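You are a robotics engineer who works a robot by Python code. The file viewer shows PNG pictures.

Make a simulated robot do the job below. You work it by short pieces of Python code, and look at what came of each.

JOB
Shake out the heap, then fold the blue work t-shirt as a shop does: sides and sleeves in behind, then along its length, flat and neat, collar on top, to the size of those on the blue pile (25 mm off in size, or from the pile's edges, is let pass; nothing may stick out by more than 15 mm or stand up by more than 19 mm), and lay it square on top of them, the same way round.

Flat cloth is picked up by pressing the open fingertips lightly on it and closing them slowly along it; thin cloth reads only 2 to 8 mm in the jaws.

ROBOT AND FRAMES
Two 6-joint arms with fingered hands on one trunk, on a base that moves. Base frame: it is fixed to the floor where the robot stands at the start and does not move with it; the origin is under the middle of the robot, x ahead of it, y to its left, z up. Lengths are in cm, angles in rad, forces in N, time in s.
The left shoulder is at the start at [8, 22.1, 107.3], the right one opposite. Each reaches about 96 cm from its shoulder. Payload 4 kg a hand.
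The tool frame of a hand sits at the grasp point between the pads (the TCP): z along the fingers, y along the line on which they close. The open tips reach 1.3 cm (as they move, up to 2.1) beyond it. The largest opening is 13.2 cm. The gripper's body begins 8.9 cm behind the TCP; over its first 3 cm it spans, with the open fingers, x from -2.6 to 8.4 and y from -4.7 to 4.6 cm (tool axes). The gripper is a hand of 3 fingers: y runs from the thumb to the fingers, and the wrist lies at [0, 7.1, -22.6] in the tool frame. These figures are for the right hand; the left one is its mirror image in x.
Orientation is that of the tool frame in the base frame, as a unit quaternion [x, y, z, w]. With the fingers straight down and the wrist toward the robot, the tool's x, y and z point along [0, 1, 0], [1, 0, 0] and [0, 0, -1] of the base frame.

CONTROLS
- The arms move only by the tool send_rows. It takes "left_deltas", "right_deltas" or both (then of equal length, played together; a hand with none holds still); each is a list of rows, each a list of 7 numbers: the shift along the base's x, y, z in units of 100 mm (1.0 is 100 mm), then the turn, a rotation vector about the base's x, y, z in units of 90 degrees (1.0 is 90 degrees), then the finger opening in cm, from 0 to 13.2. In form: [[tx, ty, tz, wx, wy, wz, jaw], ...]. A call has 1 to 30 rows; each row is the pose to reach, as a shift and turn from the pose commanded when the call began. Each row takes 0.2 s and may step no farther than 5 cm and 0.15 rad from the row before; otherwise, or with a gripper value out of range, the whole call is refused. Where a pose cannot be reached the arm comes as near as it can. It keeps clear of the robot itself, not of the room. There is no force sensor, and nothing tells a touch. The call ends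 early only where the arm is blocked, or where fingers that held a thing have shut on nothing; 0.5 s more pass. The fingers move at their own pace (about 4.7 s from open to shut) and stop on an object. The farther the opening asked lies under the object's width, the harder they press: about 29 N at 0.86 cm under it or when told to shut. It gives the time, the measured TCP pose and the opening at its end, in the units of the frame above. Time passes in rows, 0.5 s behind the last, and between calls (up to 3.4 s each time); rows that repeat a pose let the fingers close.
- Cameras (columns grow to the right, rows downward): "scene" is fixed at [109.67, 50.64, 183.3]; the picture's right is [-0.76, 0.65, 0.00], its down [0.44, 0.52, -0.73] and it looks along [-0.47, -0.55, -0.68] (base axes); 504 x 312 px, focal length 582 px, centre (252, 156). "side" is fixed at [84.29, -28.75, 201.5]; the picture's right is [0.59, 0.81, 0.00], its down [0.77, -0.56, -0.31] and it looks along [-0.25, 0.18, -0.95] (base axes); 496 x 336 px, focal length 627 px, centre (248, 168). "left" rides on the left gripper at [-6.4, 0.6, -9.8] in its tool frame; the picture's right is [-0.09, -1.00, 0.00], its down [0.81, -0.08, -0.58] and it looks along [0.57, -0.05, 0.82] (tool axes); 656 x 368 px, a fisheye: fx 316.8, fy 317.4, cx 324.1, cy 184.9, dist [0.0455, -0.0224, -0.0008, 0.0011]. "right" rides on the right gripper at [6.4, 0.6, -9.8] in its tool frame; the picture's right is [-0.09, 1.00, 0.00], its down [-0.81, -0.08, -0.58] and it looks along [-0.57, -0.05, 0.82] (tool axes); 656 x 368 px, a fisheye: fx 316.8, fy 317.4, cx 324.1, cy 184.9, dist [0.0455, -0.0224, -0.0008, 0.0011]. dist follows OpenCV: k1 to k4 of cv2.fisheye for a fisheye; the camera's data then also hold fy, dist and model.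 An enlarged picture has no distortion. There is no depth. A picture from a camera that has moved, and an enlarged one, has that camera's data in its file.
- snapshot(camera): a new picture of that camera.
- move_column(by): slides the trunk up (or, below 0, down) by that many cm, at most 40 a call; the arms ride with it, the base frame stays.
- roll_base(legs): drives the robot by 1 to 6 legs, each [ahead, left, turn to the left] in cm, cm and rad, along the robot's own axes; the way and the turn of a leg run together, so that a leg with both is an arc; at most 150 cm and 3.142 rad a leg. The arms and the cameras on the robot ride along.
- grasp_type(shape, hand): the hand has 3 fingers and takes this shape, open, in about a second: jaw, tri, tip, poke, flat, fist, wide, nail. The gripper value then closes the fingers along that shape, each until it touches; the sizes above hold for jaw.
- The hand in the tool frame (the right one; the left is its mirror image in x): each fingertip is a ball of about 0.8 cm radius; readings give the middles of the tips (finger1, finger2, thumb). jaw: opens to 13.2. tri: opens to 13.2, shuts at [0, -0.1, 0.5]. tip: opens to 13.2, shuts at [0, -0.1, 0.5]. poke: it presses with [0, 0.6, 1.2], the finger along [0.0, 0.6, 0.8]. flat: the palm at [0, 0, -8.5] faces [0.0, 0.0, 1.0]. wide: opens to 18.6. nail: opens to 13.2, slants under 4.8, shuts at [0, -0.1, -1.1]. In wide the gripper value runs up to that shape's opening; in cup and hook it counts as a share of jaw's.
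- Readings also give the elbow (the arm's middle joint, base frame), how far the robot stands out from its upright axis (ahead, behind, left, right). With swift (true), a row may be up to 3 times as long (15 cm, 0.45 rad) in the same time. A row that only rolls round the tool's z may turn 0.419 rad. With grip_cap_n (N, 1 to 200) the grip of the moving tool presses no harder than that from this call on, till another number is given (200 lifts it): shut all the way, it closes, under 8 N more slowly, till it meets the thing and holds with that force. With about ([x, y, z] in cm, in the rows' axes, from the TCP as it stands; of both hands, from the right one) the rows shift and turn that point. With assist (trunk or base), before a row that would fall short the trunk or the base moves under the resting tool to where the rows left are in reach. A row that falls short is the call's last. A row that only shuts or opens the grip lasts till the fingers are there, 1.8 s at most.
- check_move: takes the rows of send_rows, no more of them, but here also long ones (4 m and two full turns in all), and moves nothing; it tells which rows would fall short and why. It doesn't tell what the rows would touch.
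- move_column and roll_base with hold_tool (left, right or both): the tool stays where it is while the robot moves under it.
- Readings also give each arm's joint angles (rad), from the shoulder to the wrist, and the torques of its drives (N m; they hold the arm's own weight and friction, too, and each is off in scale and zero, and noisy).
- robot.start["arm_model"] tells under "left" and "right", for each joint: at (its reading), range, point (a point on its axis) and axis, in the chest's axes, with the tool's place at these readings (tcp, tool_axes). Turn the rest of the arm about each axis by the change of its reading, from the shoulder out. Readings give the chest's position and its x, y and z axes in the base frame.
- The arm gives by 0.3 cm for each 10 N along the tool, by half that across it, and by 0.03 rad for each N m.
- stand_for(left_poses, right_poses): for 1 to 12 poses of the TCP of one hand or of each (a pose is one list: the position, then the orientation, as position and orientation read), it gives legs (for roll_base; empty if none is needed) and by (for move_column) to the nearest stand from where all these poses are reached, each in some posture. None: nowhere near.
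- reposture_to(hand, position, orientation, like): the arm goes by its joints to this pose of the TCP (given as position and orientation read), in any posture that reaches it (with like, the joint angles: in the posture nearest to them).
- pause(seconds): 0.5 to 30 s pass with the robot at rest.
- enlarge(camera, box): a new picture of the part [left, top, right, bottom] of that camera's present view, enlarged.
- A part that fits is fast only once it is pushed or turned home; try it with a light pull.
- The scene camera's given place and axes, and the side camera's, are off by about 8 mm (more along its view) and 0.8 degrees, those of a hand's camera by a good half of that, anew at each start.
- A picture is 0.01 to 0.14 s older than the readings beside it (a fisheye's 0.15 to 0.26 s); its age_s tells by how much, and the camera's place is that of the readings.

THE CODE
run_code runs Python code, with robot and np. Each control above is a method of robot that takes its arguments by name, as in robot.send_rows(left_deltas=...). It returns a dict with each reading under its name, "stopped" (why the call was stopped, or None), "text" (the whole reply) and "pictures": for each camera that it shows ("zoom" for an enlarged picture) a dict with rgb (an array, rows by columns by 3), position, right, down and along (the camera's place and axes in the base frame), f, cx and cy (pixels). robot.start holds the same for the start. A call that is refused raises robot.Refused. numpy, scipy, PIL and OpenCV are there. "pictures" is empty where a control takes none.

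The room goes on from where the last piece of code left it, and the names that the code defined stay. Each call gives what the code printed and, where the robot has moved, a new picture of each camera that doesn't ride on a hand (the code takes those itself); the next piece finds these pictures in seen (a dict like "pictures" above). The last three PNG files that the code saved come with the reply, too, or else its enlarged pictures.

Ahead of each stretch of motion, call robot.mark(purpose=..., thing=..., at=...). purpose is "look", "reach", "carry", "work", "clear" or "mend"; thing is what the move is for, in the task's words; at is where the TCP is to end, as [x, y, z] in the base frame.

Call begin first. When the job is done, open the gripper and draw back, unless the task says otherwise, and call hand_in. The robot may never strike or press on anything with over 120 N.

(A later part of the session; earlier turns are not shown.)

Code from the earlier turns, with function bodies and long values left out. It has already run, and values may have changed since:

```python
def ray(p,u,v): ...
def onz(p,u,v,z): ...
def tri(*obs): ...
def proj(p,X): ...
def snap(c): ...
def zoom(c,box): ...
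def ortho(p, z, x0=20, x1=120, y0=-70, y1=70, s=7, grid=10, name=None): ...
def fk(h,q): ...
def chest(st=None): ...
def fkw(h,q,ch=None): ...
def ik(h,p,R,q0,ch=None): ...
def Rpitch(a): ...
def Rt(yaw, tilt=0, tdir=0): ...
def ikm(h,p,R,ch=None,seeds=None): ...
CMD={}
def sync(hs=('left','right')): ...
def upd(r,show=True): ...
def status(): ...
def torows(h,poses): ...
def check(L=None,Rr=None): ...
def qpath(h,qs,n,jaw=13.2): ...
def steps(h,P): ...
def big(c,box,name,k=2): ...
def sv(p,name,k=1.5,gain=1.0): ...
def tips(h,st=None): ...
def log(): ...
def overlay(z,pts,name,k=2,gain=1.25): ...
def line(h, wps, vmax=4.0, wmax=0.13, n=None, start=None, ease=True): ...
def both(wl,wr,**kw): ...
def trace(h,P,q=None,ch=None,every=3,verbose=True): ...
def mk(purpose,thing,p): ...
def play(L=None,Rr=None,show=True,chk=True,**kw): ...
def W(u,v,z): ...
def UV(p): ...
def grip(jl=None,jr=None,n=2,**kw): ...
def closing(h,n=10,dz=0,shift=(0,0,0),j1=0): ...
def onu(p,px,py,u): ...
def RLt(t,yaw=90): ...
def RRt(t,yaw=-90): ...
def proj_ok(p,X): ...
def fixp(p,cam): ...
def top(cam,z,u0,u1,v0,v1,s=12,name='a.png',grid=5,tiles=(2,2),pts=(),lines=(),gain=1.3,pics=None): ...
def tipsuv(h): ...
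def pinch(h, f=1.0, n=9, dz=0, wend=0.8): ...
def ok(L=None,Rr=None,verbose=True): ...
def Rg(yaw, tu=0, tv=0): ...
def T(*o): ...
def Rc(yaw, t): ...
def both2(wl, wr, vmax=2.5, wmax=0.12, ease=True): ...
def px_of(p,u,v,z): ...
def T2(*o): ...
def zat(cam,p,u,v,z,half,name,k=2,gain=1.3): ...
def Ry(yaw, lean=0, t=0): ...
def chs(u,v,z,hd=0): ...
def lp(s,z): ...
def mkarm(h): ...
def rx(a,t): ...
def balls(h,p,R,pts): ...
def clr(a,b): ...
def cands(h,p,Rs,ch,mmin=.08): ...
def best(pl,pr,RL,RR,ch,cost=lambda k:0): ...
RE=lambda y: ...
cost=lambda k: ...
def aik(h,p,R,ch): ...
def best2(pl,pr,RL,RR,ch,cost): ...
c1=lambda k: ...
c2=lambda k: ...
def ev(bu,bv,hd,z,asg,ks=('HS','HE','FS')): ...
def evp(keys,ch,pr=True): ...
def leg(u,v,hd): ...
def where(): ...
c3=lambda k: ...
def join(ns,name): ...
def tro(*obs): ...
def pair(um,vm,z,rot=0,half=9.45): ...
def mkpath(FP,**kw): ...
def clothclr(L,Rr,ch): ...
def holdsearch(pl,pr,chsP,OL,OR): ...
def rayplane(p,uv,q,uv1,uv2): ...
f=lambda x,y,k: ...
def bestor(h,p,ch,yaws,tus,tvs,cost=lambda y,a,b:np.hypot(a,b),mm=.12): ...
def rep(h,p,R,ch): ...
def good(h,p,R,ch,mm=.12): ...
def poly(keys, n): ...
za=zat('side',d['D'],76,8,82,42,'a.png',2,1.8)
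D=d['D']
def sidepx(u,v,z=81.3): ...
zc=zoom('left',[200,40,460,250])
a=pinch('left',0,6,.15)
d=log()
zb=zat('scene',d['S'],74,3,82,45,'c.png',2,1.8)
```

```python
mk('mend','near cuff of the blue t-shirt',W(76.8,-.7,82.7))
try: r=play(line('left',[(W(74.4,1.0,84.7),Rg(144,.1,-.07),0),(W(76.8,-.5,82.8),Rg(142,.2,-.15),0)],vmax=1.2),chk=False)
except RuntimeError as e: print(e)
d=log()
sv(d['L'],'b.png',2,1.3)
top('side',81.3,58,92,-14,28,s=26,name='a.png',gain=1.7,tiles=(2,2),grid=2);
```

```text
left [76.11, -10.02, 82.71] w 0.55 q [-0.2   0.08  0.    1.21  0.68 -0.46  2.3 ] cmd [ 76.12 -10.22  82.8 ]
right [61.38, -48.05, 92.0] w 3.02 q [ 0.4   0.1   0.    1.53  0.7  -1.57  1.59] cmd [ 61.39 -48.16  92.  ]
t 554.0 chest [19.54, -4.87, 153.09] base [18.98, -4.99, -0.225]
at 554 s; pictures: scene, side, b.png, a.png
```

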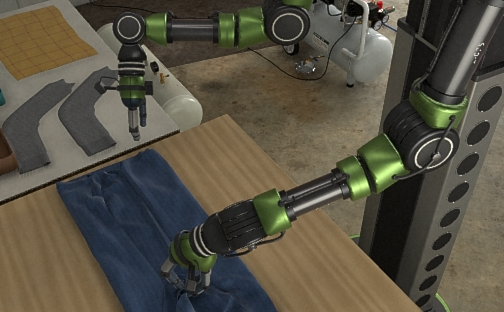

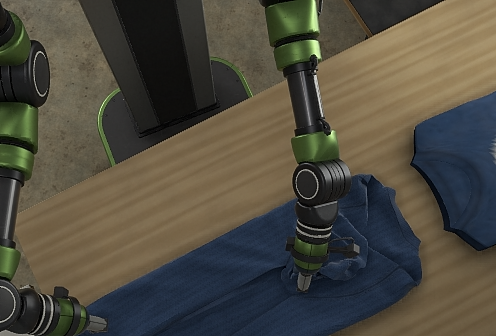

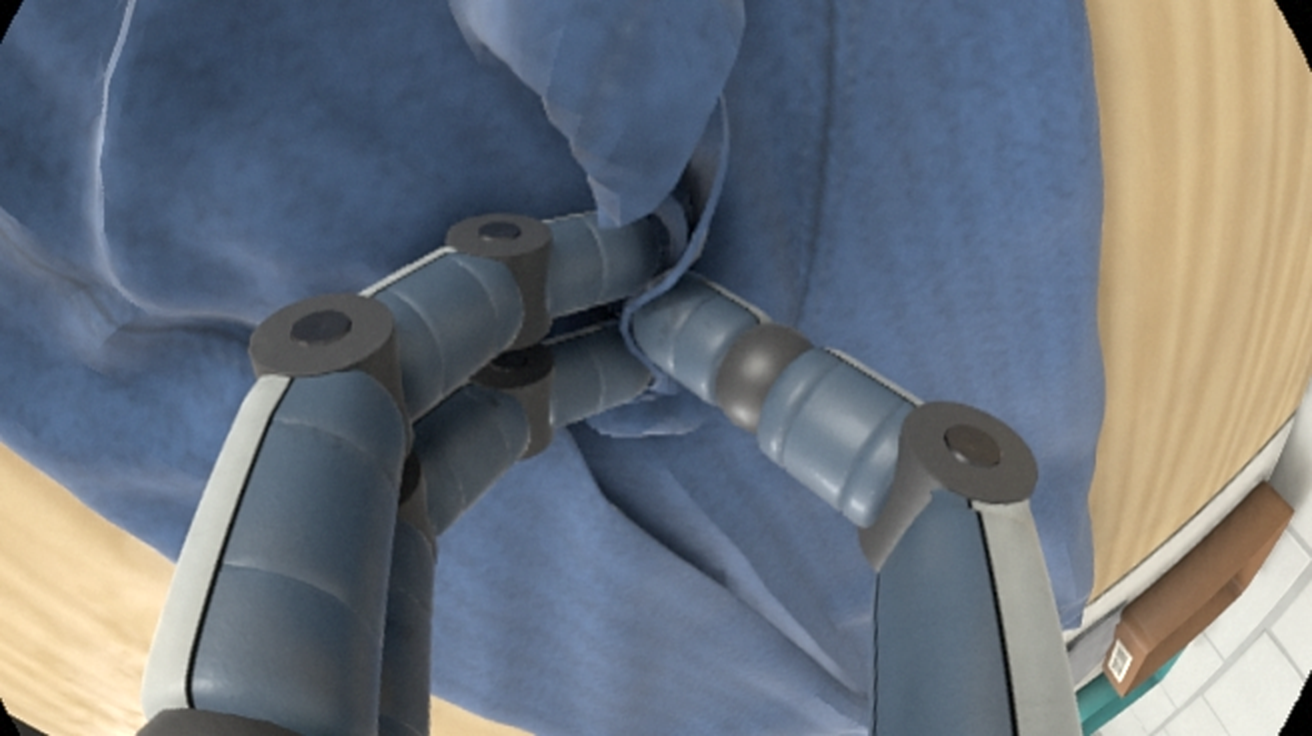

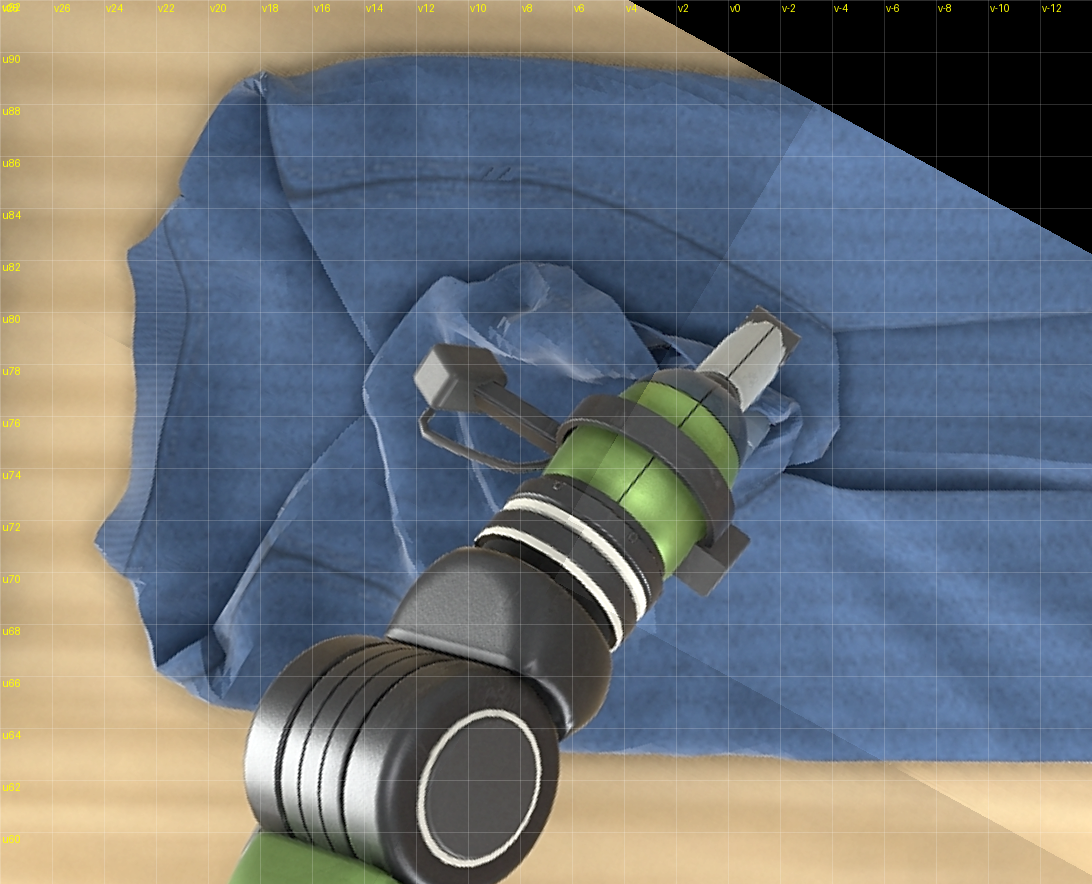

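```python
mk('clear','near cuff of the blue t-shirt',W(79,6,90))
p,R,j=CMD['left'];y=R[:,1].copy();y[2]=0;y/=np.linalg.norm(y)
a=[(p-y*w/2*1.3+np.array([0,0,-.25]),R,w) for w in np.linspace(.6,2.8,5)];a+=[a[-1]]
a+=line('left',[(a[-1][0]+W(.8,-1,4),R,2.8),(W(79,5,90.5),Rg(120,.15,-.05),2.8)],vmax=2.5,start=list(a[-1]))
try: r=play(a,chk=False)
except RuntimeError as e: print(e)
d=log()
sv(d['L'],'b.png',2,1.3)
zb=zat('scene',d['S'],76,3,82,45,'c.png',2,1.8)
top('side',81.3,58,92,-14,28,s=26,name='a.png',gain=1.7,tiles=(2,2),grid=2);
```

```text
left [79.02, -4.9, 90.42] w 2.76 q [-0.05  0.12  0.    1.43  0.66 -1.01  2.01] cmd [79.   -5.05 90.5 ]
right [61.41, -48.05, 92.0] w 3.02 q [ 0.4   0.1   0.    1.53  0.7  -1.57  1.59] cmd [ 61.39 -48.16  92.  ]
t 557.2 chest [19.57, -4.86, 153.09] base [18.98, -4.99, -0.225]
at 557 s; pictures: scene, side, b.png, c.png, a.png
```

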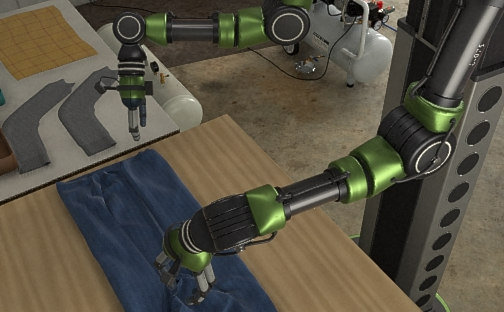

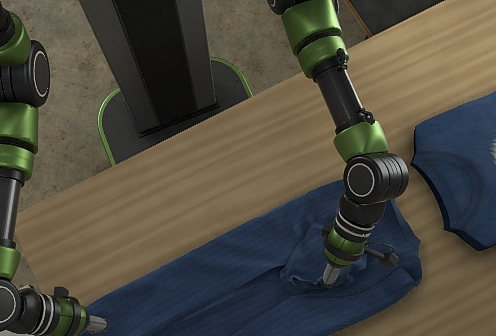

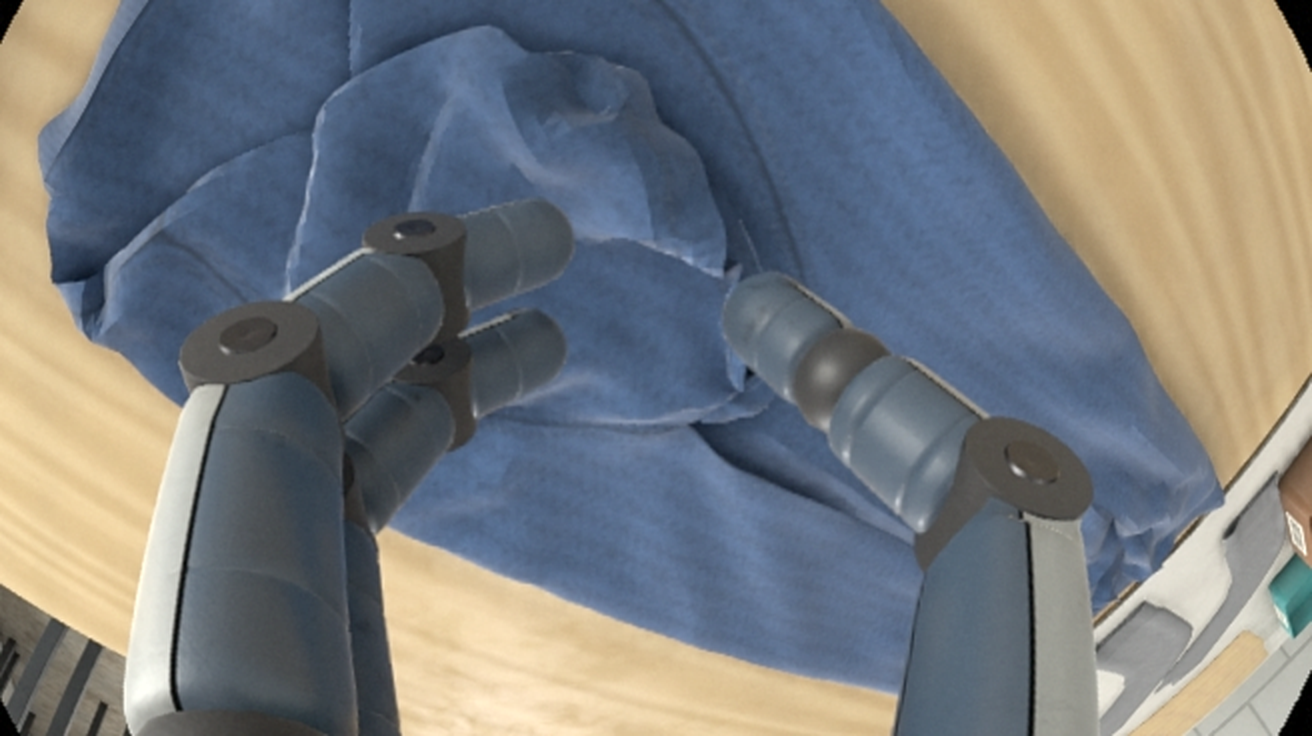

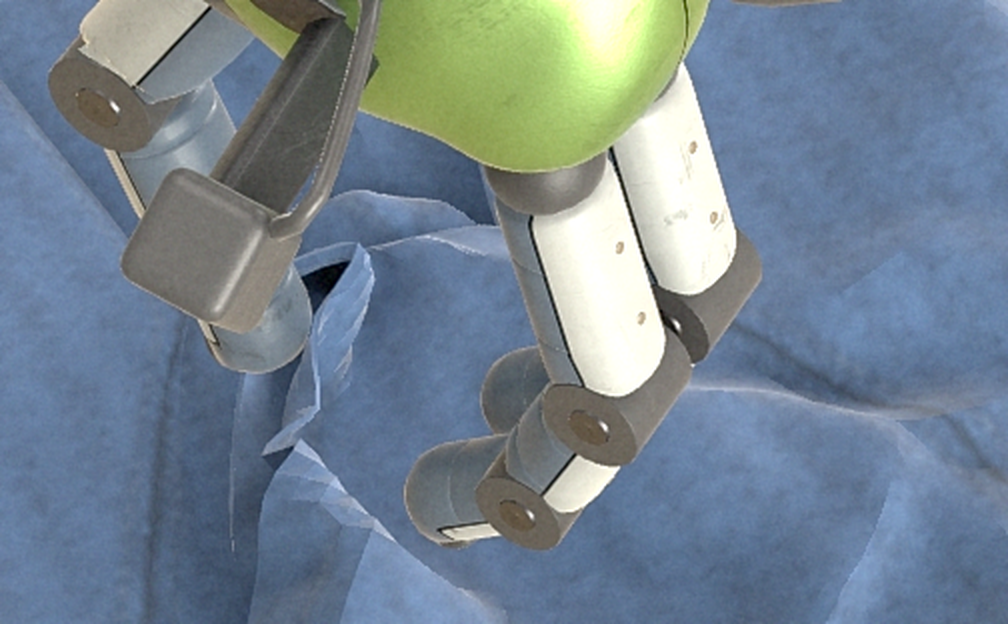

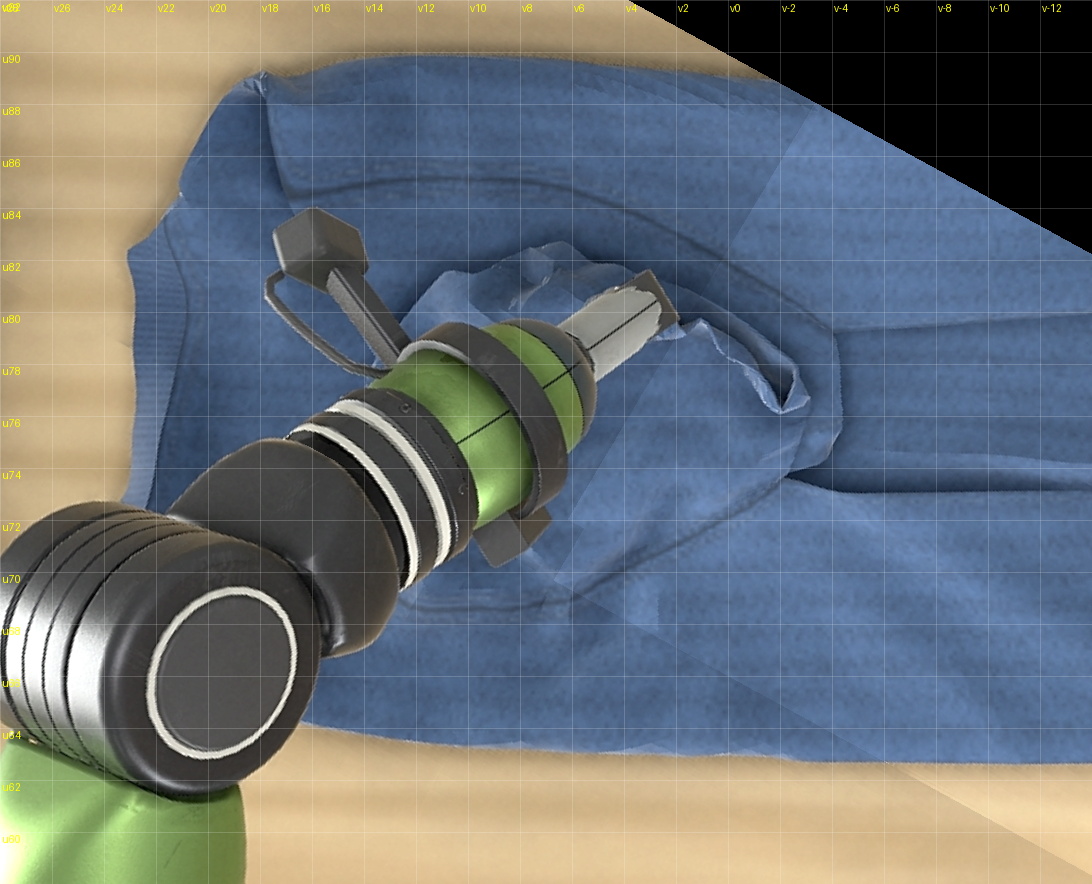

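```python
za=zat('side',d['D'],79,6,82,36,'a.png',2,1.8)
zc=zoom('left',[200,0,420,150]);overlay(zc,[],'c.png',2,1.3)
ze=zoom('right',[0,210,90,330]);overlay(ze,[],'b.png',2,1.5)
print(zc['rgb'].shape,ze['rgb'].shape)
```

```text
(656, 656, 3) (656, 656, 3)
at 557 s; pictures: a.png, c.png, b.png
```

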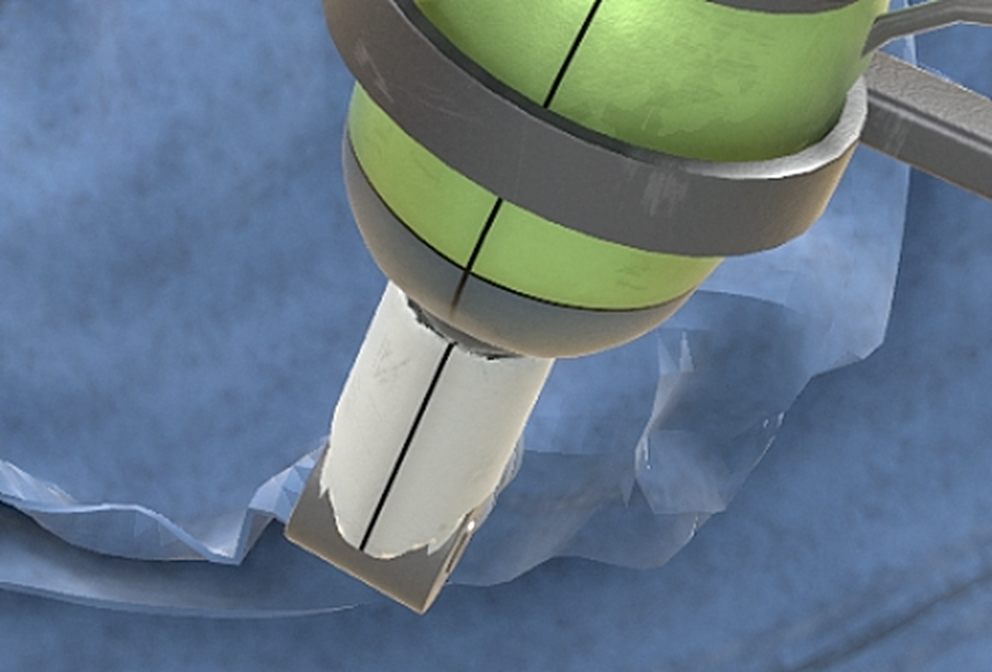

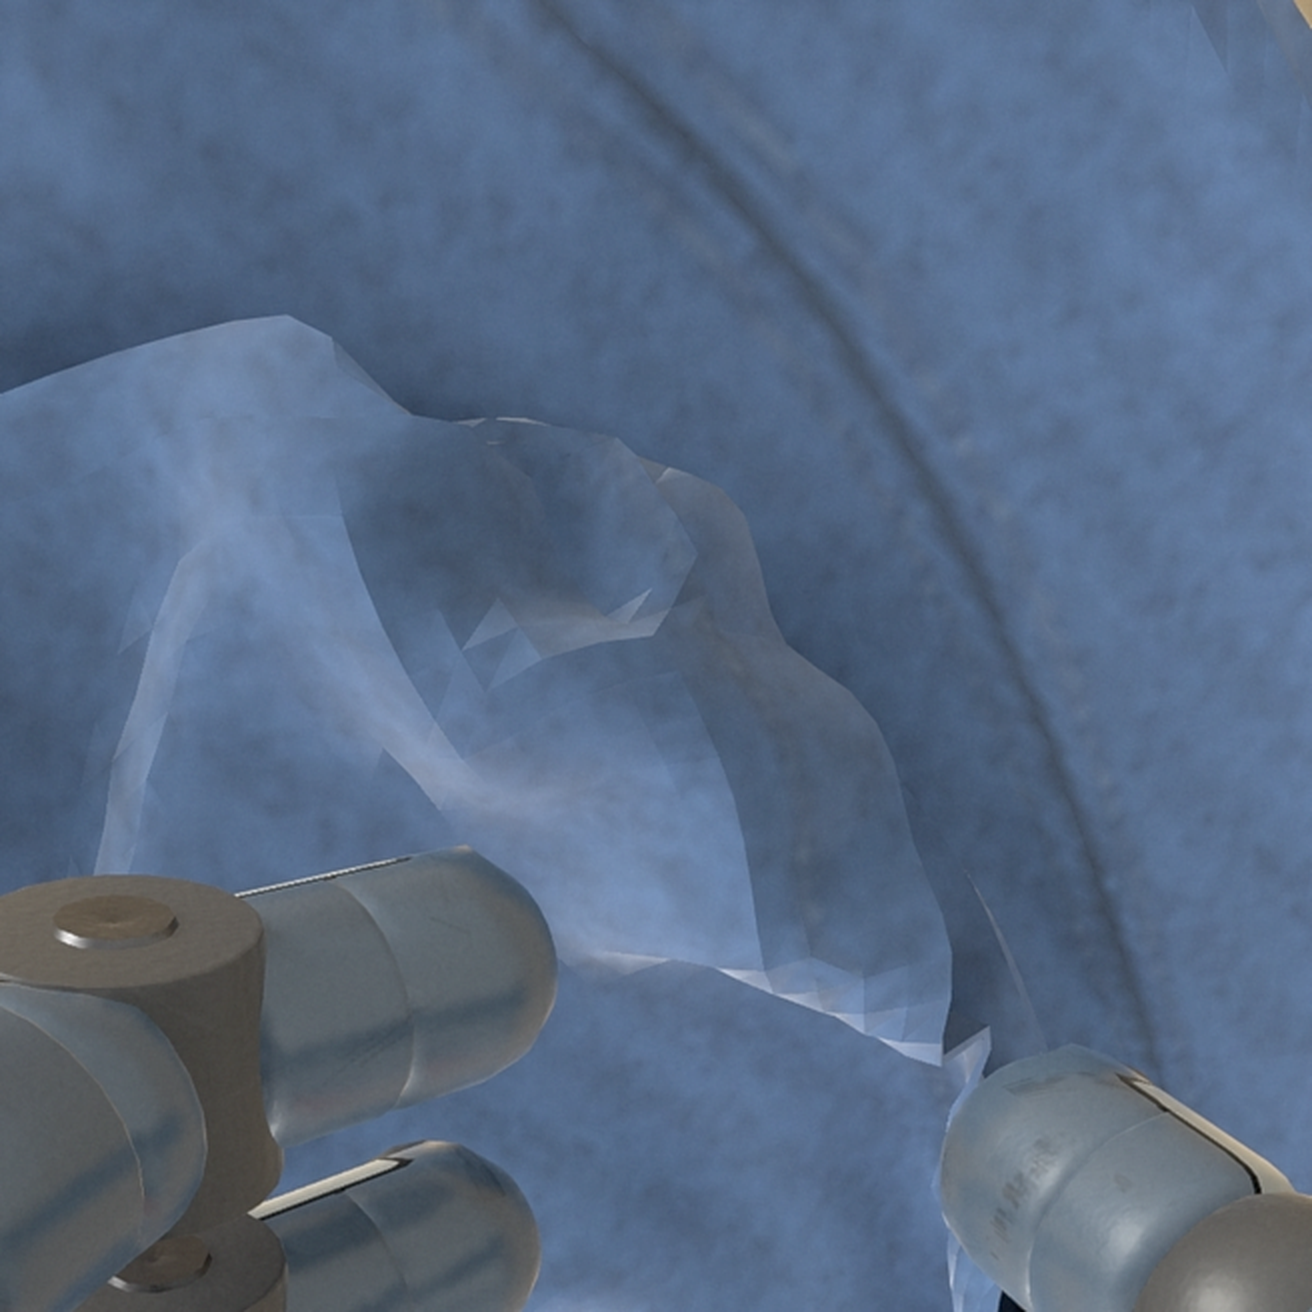

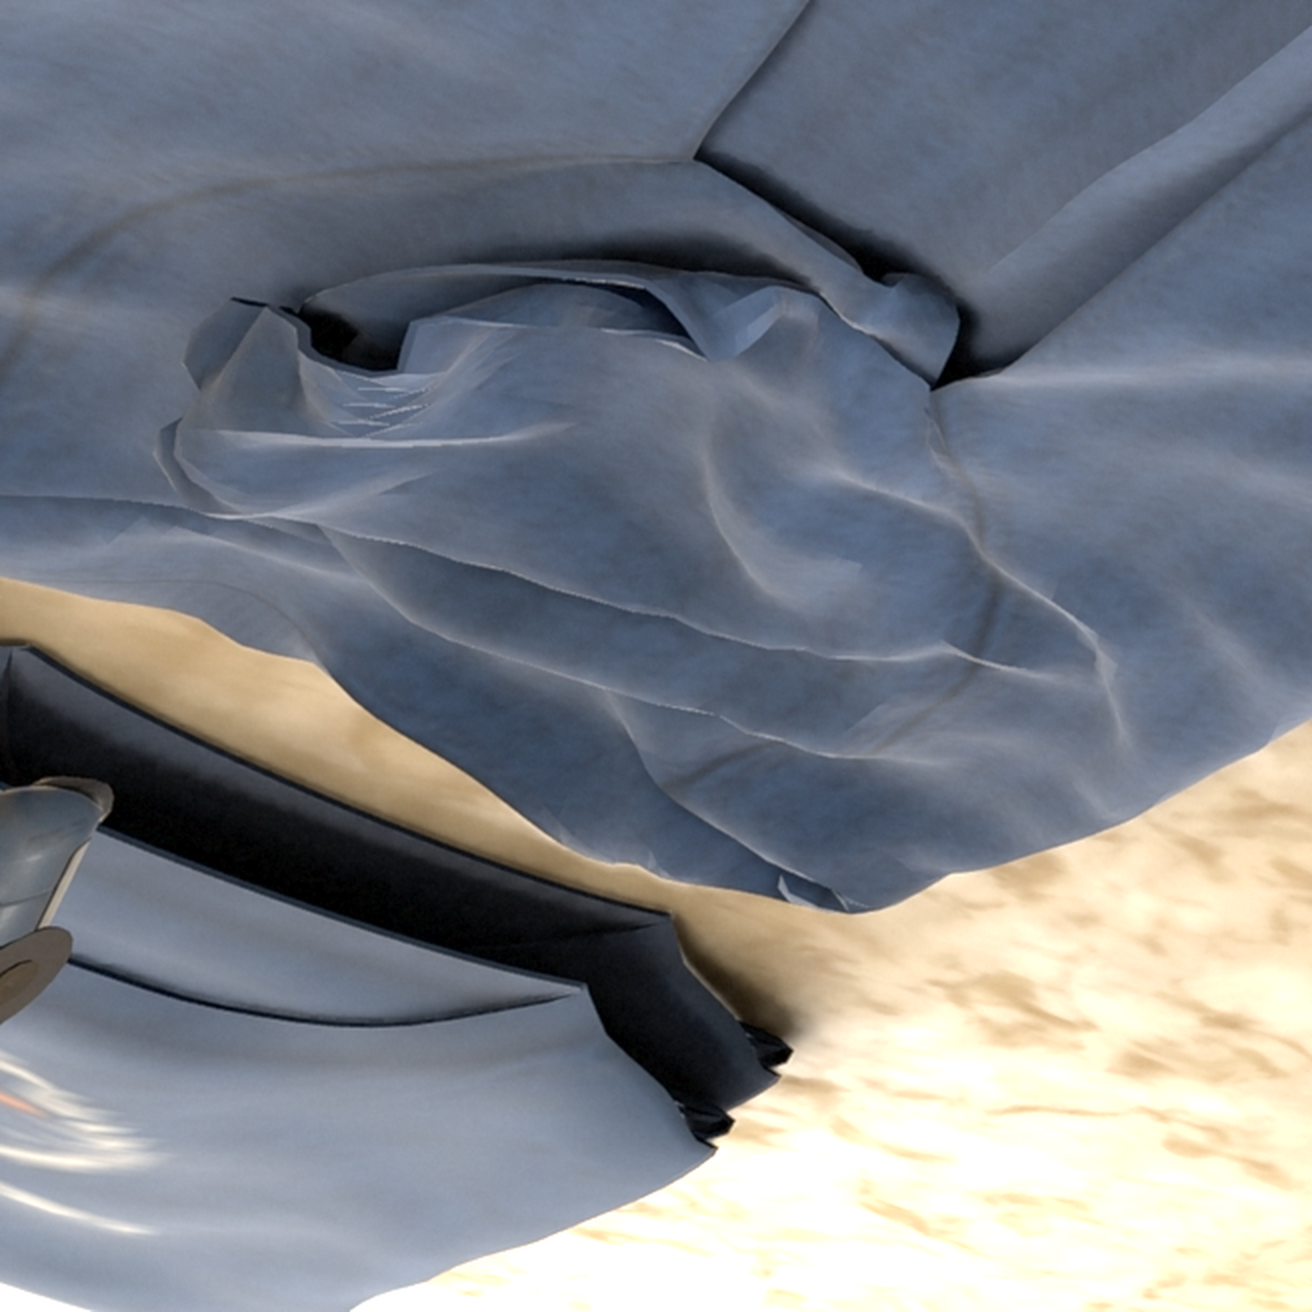

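```python
print('corner',T2((zc,348,275),(za,362,256)),'k',T2((zc,143,158),(za,443,171)),'ridge',T2((zc,471,531),(za,143,260)))
mk('mend','near cuff of the blue t-shirt',W(81.2,7.3,82.65))
a=line('left',[(W(81,7.2,86),Rg(135,.08,-.03),2.8),(W(81.2,7.3,82.65),Rg(135,.06,0.02),2.8)],vmax=2)
r=play(a)
print(tipsuv('left'))
d=log()
zc=zoom('left',[200,40,460,250]);overlay(zc,[],'c.png',2,1.3)
```

```text
corner (array([82.54,  7.14, 83.51]), array([0.09, 0.09])) k (array([81.56, 11.79, 77.89]), array([0.14, 0.14])) ridge (array([79.66,  1.68, 83.33]), array([0.07, 0.07]))
left [81.47, -2.91, 82.59] w 2.77 q [-0.05  0.26  0.    1.04  0.56 -0.73  2.18] cmd [81.47 -3.04 82.65]
right [61.4, -48.05, 92.01] w 3.02 q [ 0.4   0.1   0.    1.53  0.7  -1.57  1.59] cmd [ 61.39 -48.16  92.  ]
t 558.8 chest [19.58, -4.87, 153.09] base [18.98, -4.99, -0.225]
[[80.46  9.95 82.07]
 [78.74  8.23 81.89]
 [82.87  5.81 82.29]]
at 559 s; pictures: scene, side, c.png
```

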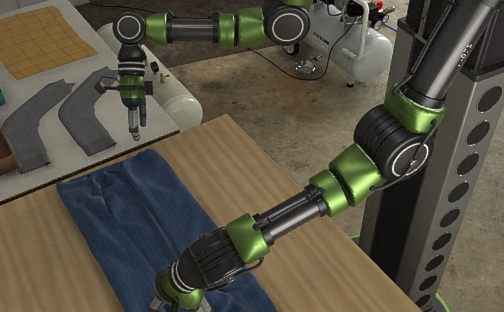

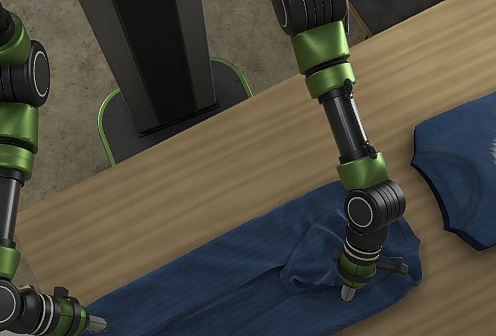

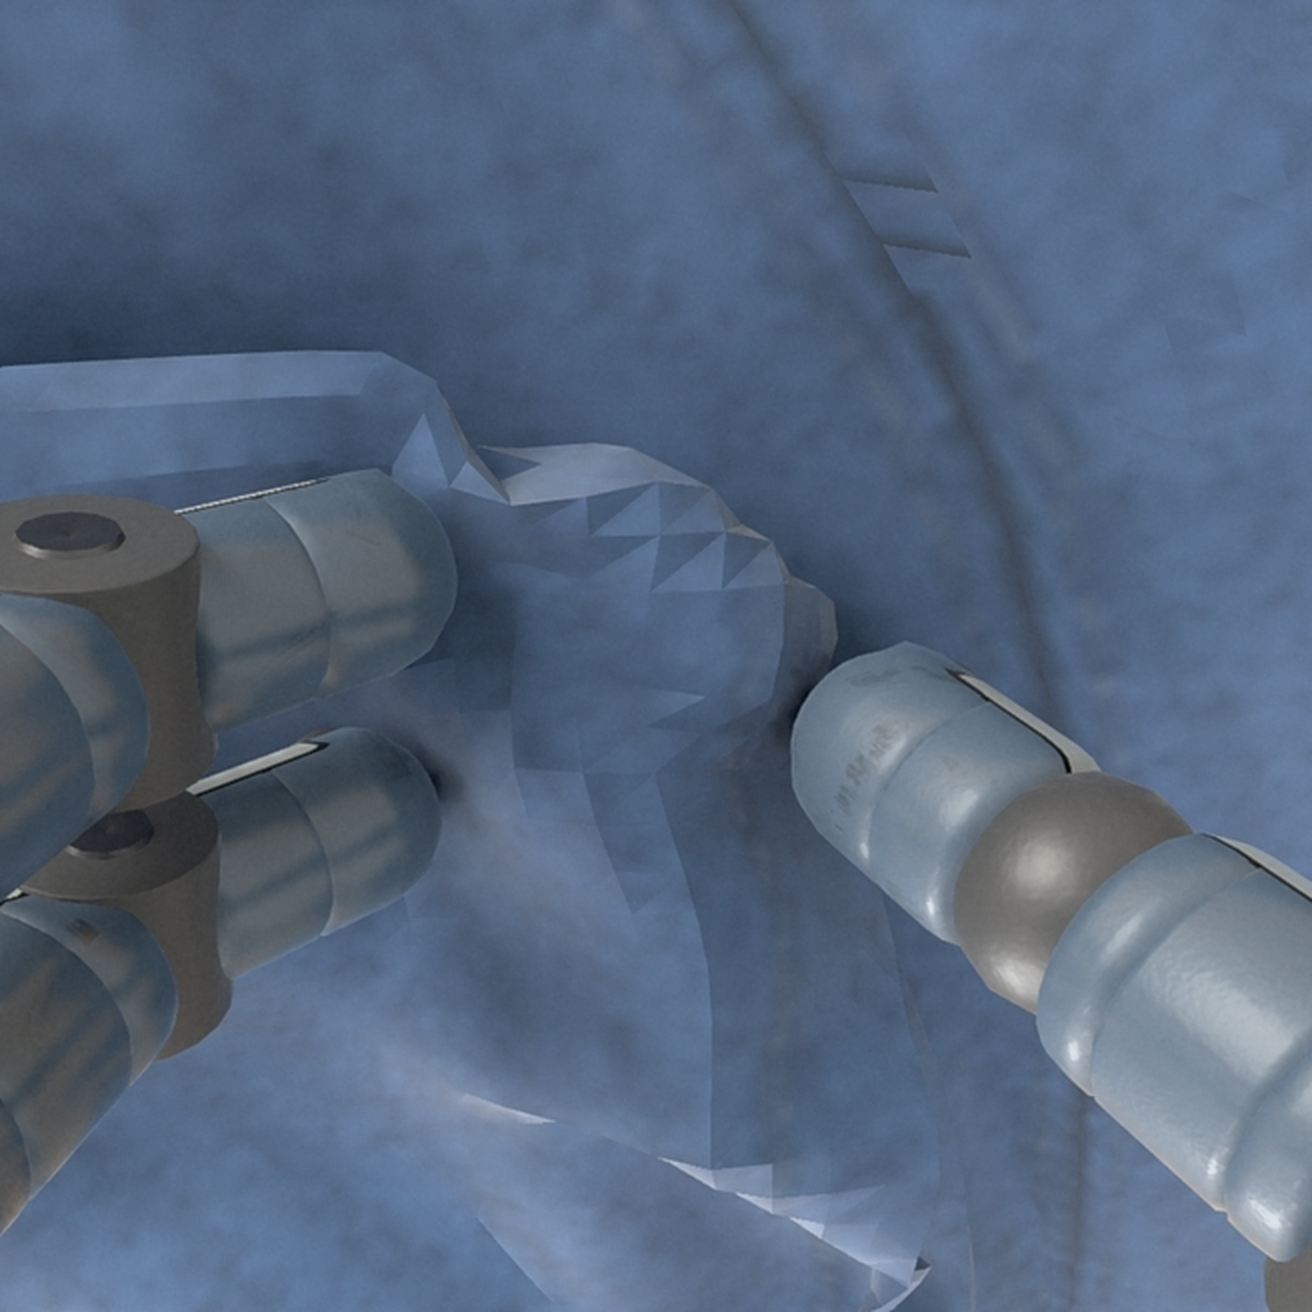

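```python
mk('mend','near cuff of the blue t-shirt',W(83,10.3,83))
a=pinch('left',.4,6,.1)
r=play(a,chk=False)
try: r=play(line('left',[(W(82,8.5,83.6),Rg(132,.1,.02),0),(W(82.8,10.3,83.1),Rg(128,.12,.05),0)],vmax=1.0),chk=False)
except RuntimeError as e: print(e)
d=log()
sv(d['L'],'b.png',2,1.3)
ze=zoom('right',[0,210,90,330]);overlay(ze,[],'c.png',1,1.5)
top('side',81.3,58,92,-14,28,s=26,name='a.png',gain=1.7,tiles=(2,2),grid=2);
```

```text
left [81.7, -3.18, 82.64] w 1.32 q [-0.05  0.26  0.    1.03  0.56 -0.73  2.18] cmd [81.72 -3.36 82.75]
right [61.4, -48.05, 92.0] w 3.02 q [ 0.4   0.1   0.    1.53  0.7  -1.57  1.59] cmd [ 61.39 -48.16  92.  ]
t 561.0 chest [19.58, -4.87, 153.09] base [18.98, -4.99, -0.225]
left [83.4, -0.14, 83.03] w 1.3 q [ 0.02  0.27  0.    1.03  0.65 -0.79  1.93] cmd [83.44 -0.27 83.1 ]
right [61.41, -48.05, 92.01] w 3.02 q [ 0.4   0.1   0.    1.53  0.7  -1.57  1.59] cmd [ 61.39 -48.16  92.  ]
t 562.7 chest [19.59, -4.86, 153.09] base [18.98, -4.99, -0.225]
at 563 s; pictures: scene, side, b.png, c.png, a.png
```

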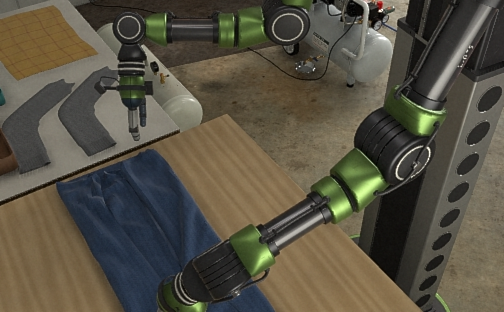

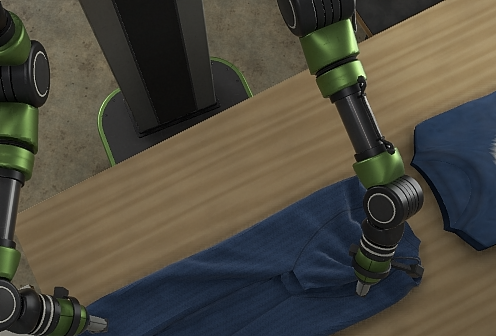

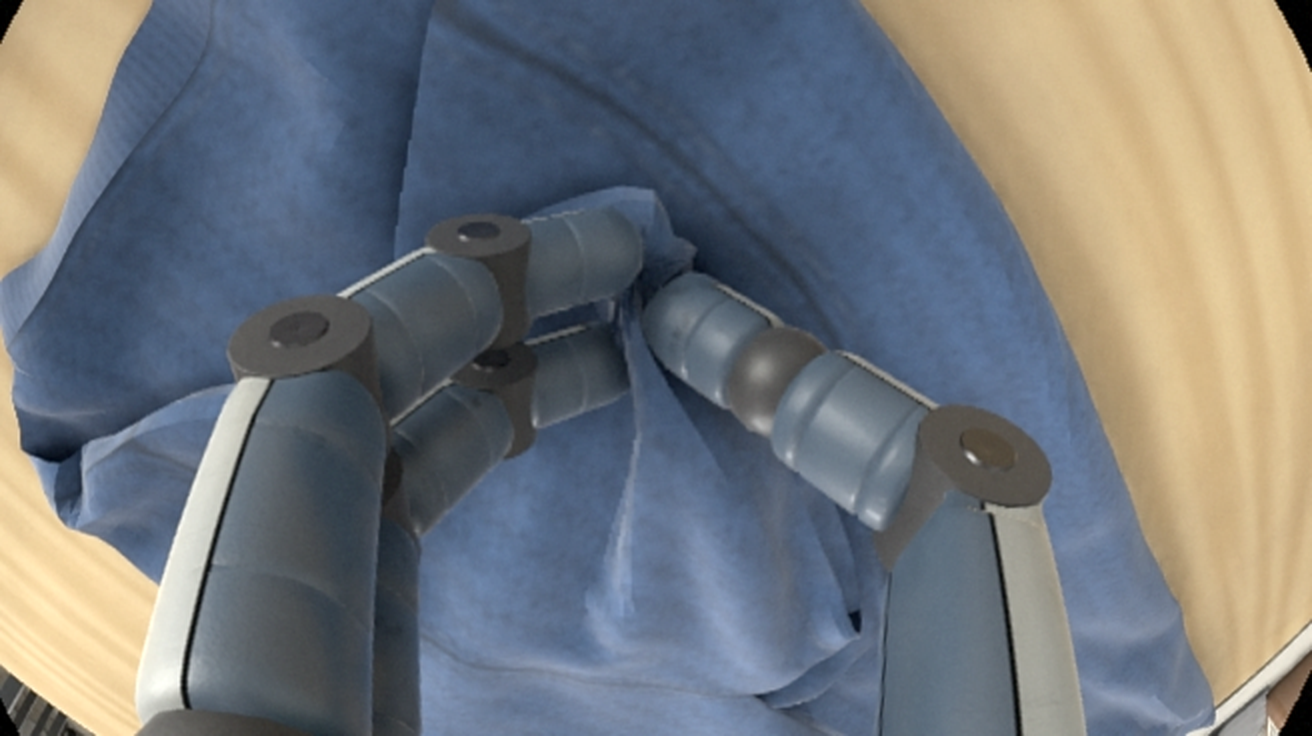

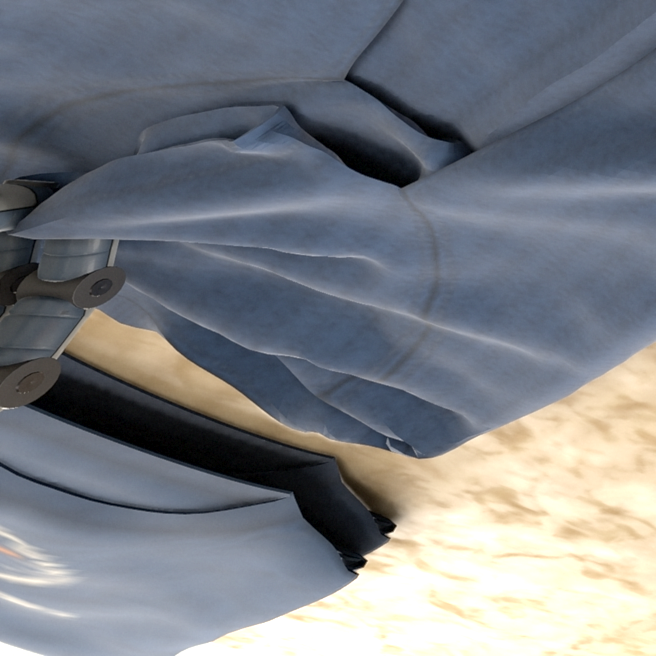

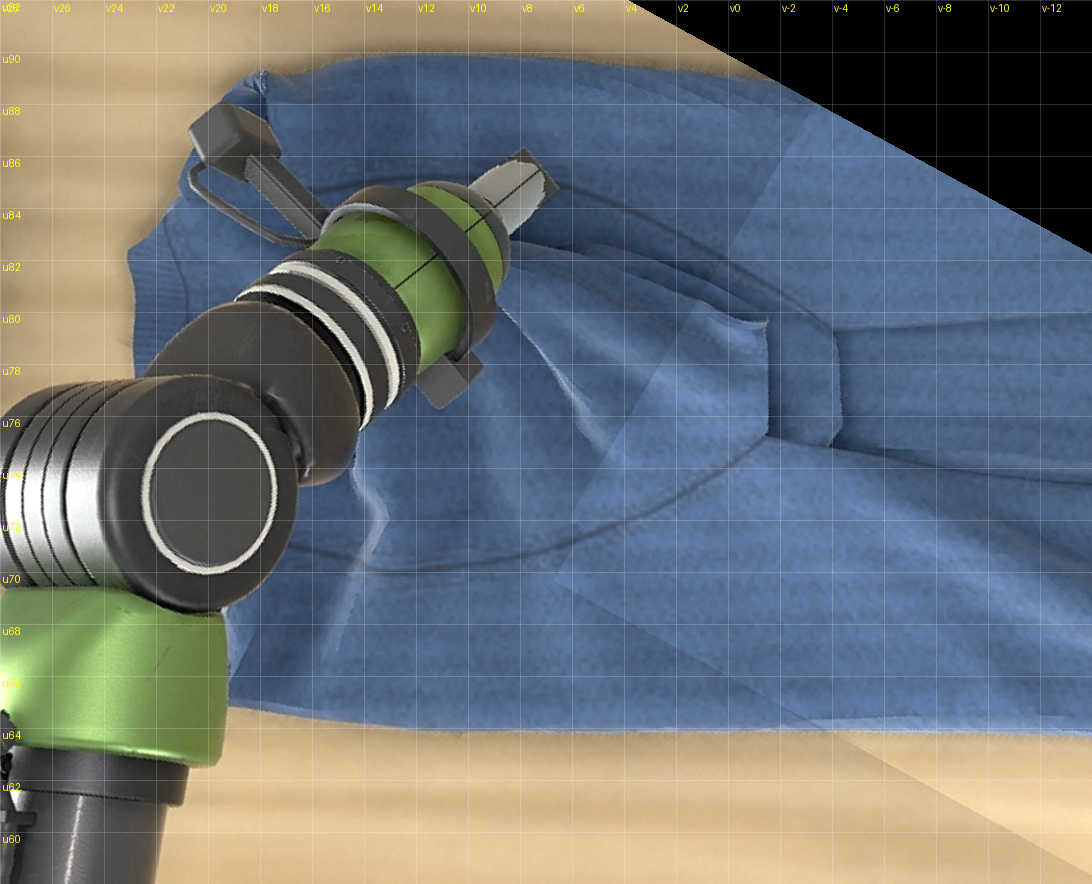

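```python
mk('clear','near cuff of the blue t-shirt',W(78,-2,94))
p,R,j=CMD['left'];R=Rg(128,.08,.06);y=R[:,1].copy();y[2]=0;y/=np.linalg.norm(y)
p=W(82.2,10.6,82.55)
a=[(p,R,0)]+[(p-y*(w-1.3)/2*1.0,R,w) for w in np.linspace(1.8,4.2,5)];a+=[a[-1]]
a+=line('left',[(a[-1][0]+W(0,0,4),R,4.2),(W(79,0,93),Rg(105,.2,-.05),3.4)],vmax=3,start=list(a[-1]))
try: r=play(a,chk=False)
except RuntimeError as e: print(e)
d=log()
sv(d['L'],'b.png',2,1.3)
ze=zoom('right',[0,210,90,330]);overlay(ze,[],'c.png',1,1.5)
top('side',81.3,58,92,-14,28,s=26,name='a.png',gain=1.7,tiles=(2,2),grid=2);
```

```text
left [78.35, -9.88, 92.92] w 3.46 q [-0.14  0.15  0.    1.46  0.67 -1.12  1.87] cmd [ 78.36 -10.01  93.  ]
right [61.41, -48.06, 92.0] w 3.02 q [ 0.4   0.1   0.    1.53  0.7  -1.57  1.59] cmd [ 61.39 -48.16  92.  ]
t 566.3 chest [19.56, -4.88, 153.09] base [18.98, -4.99, -0.225]
at 566 s; pictures: scene, side, b.png, c.png, a.png
```

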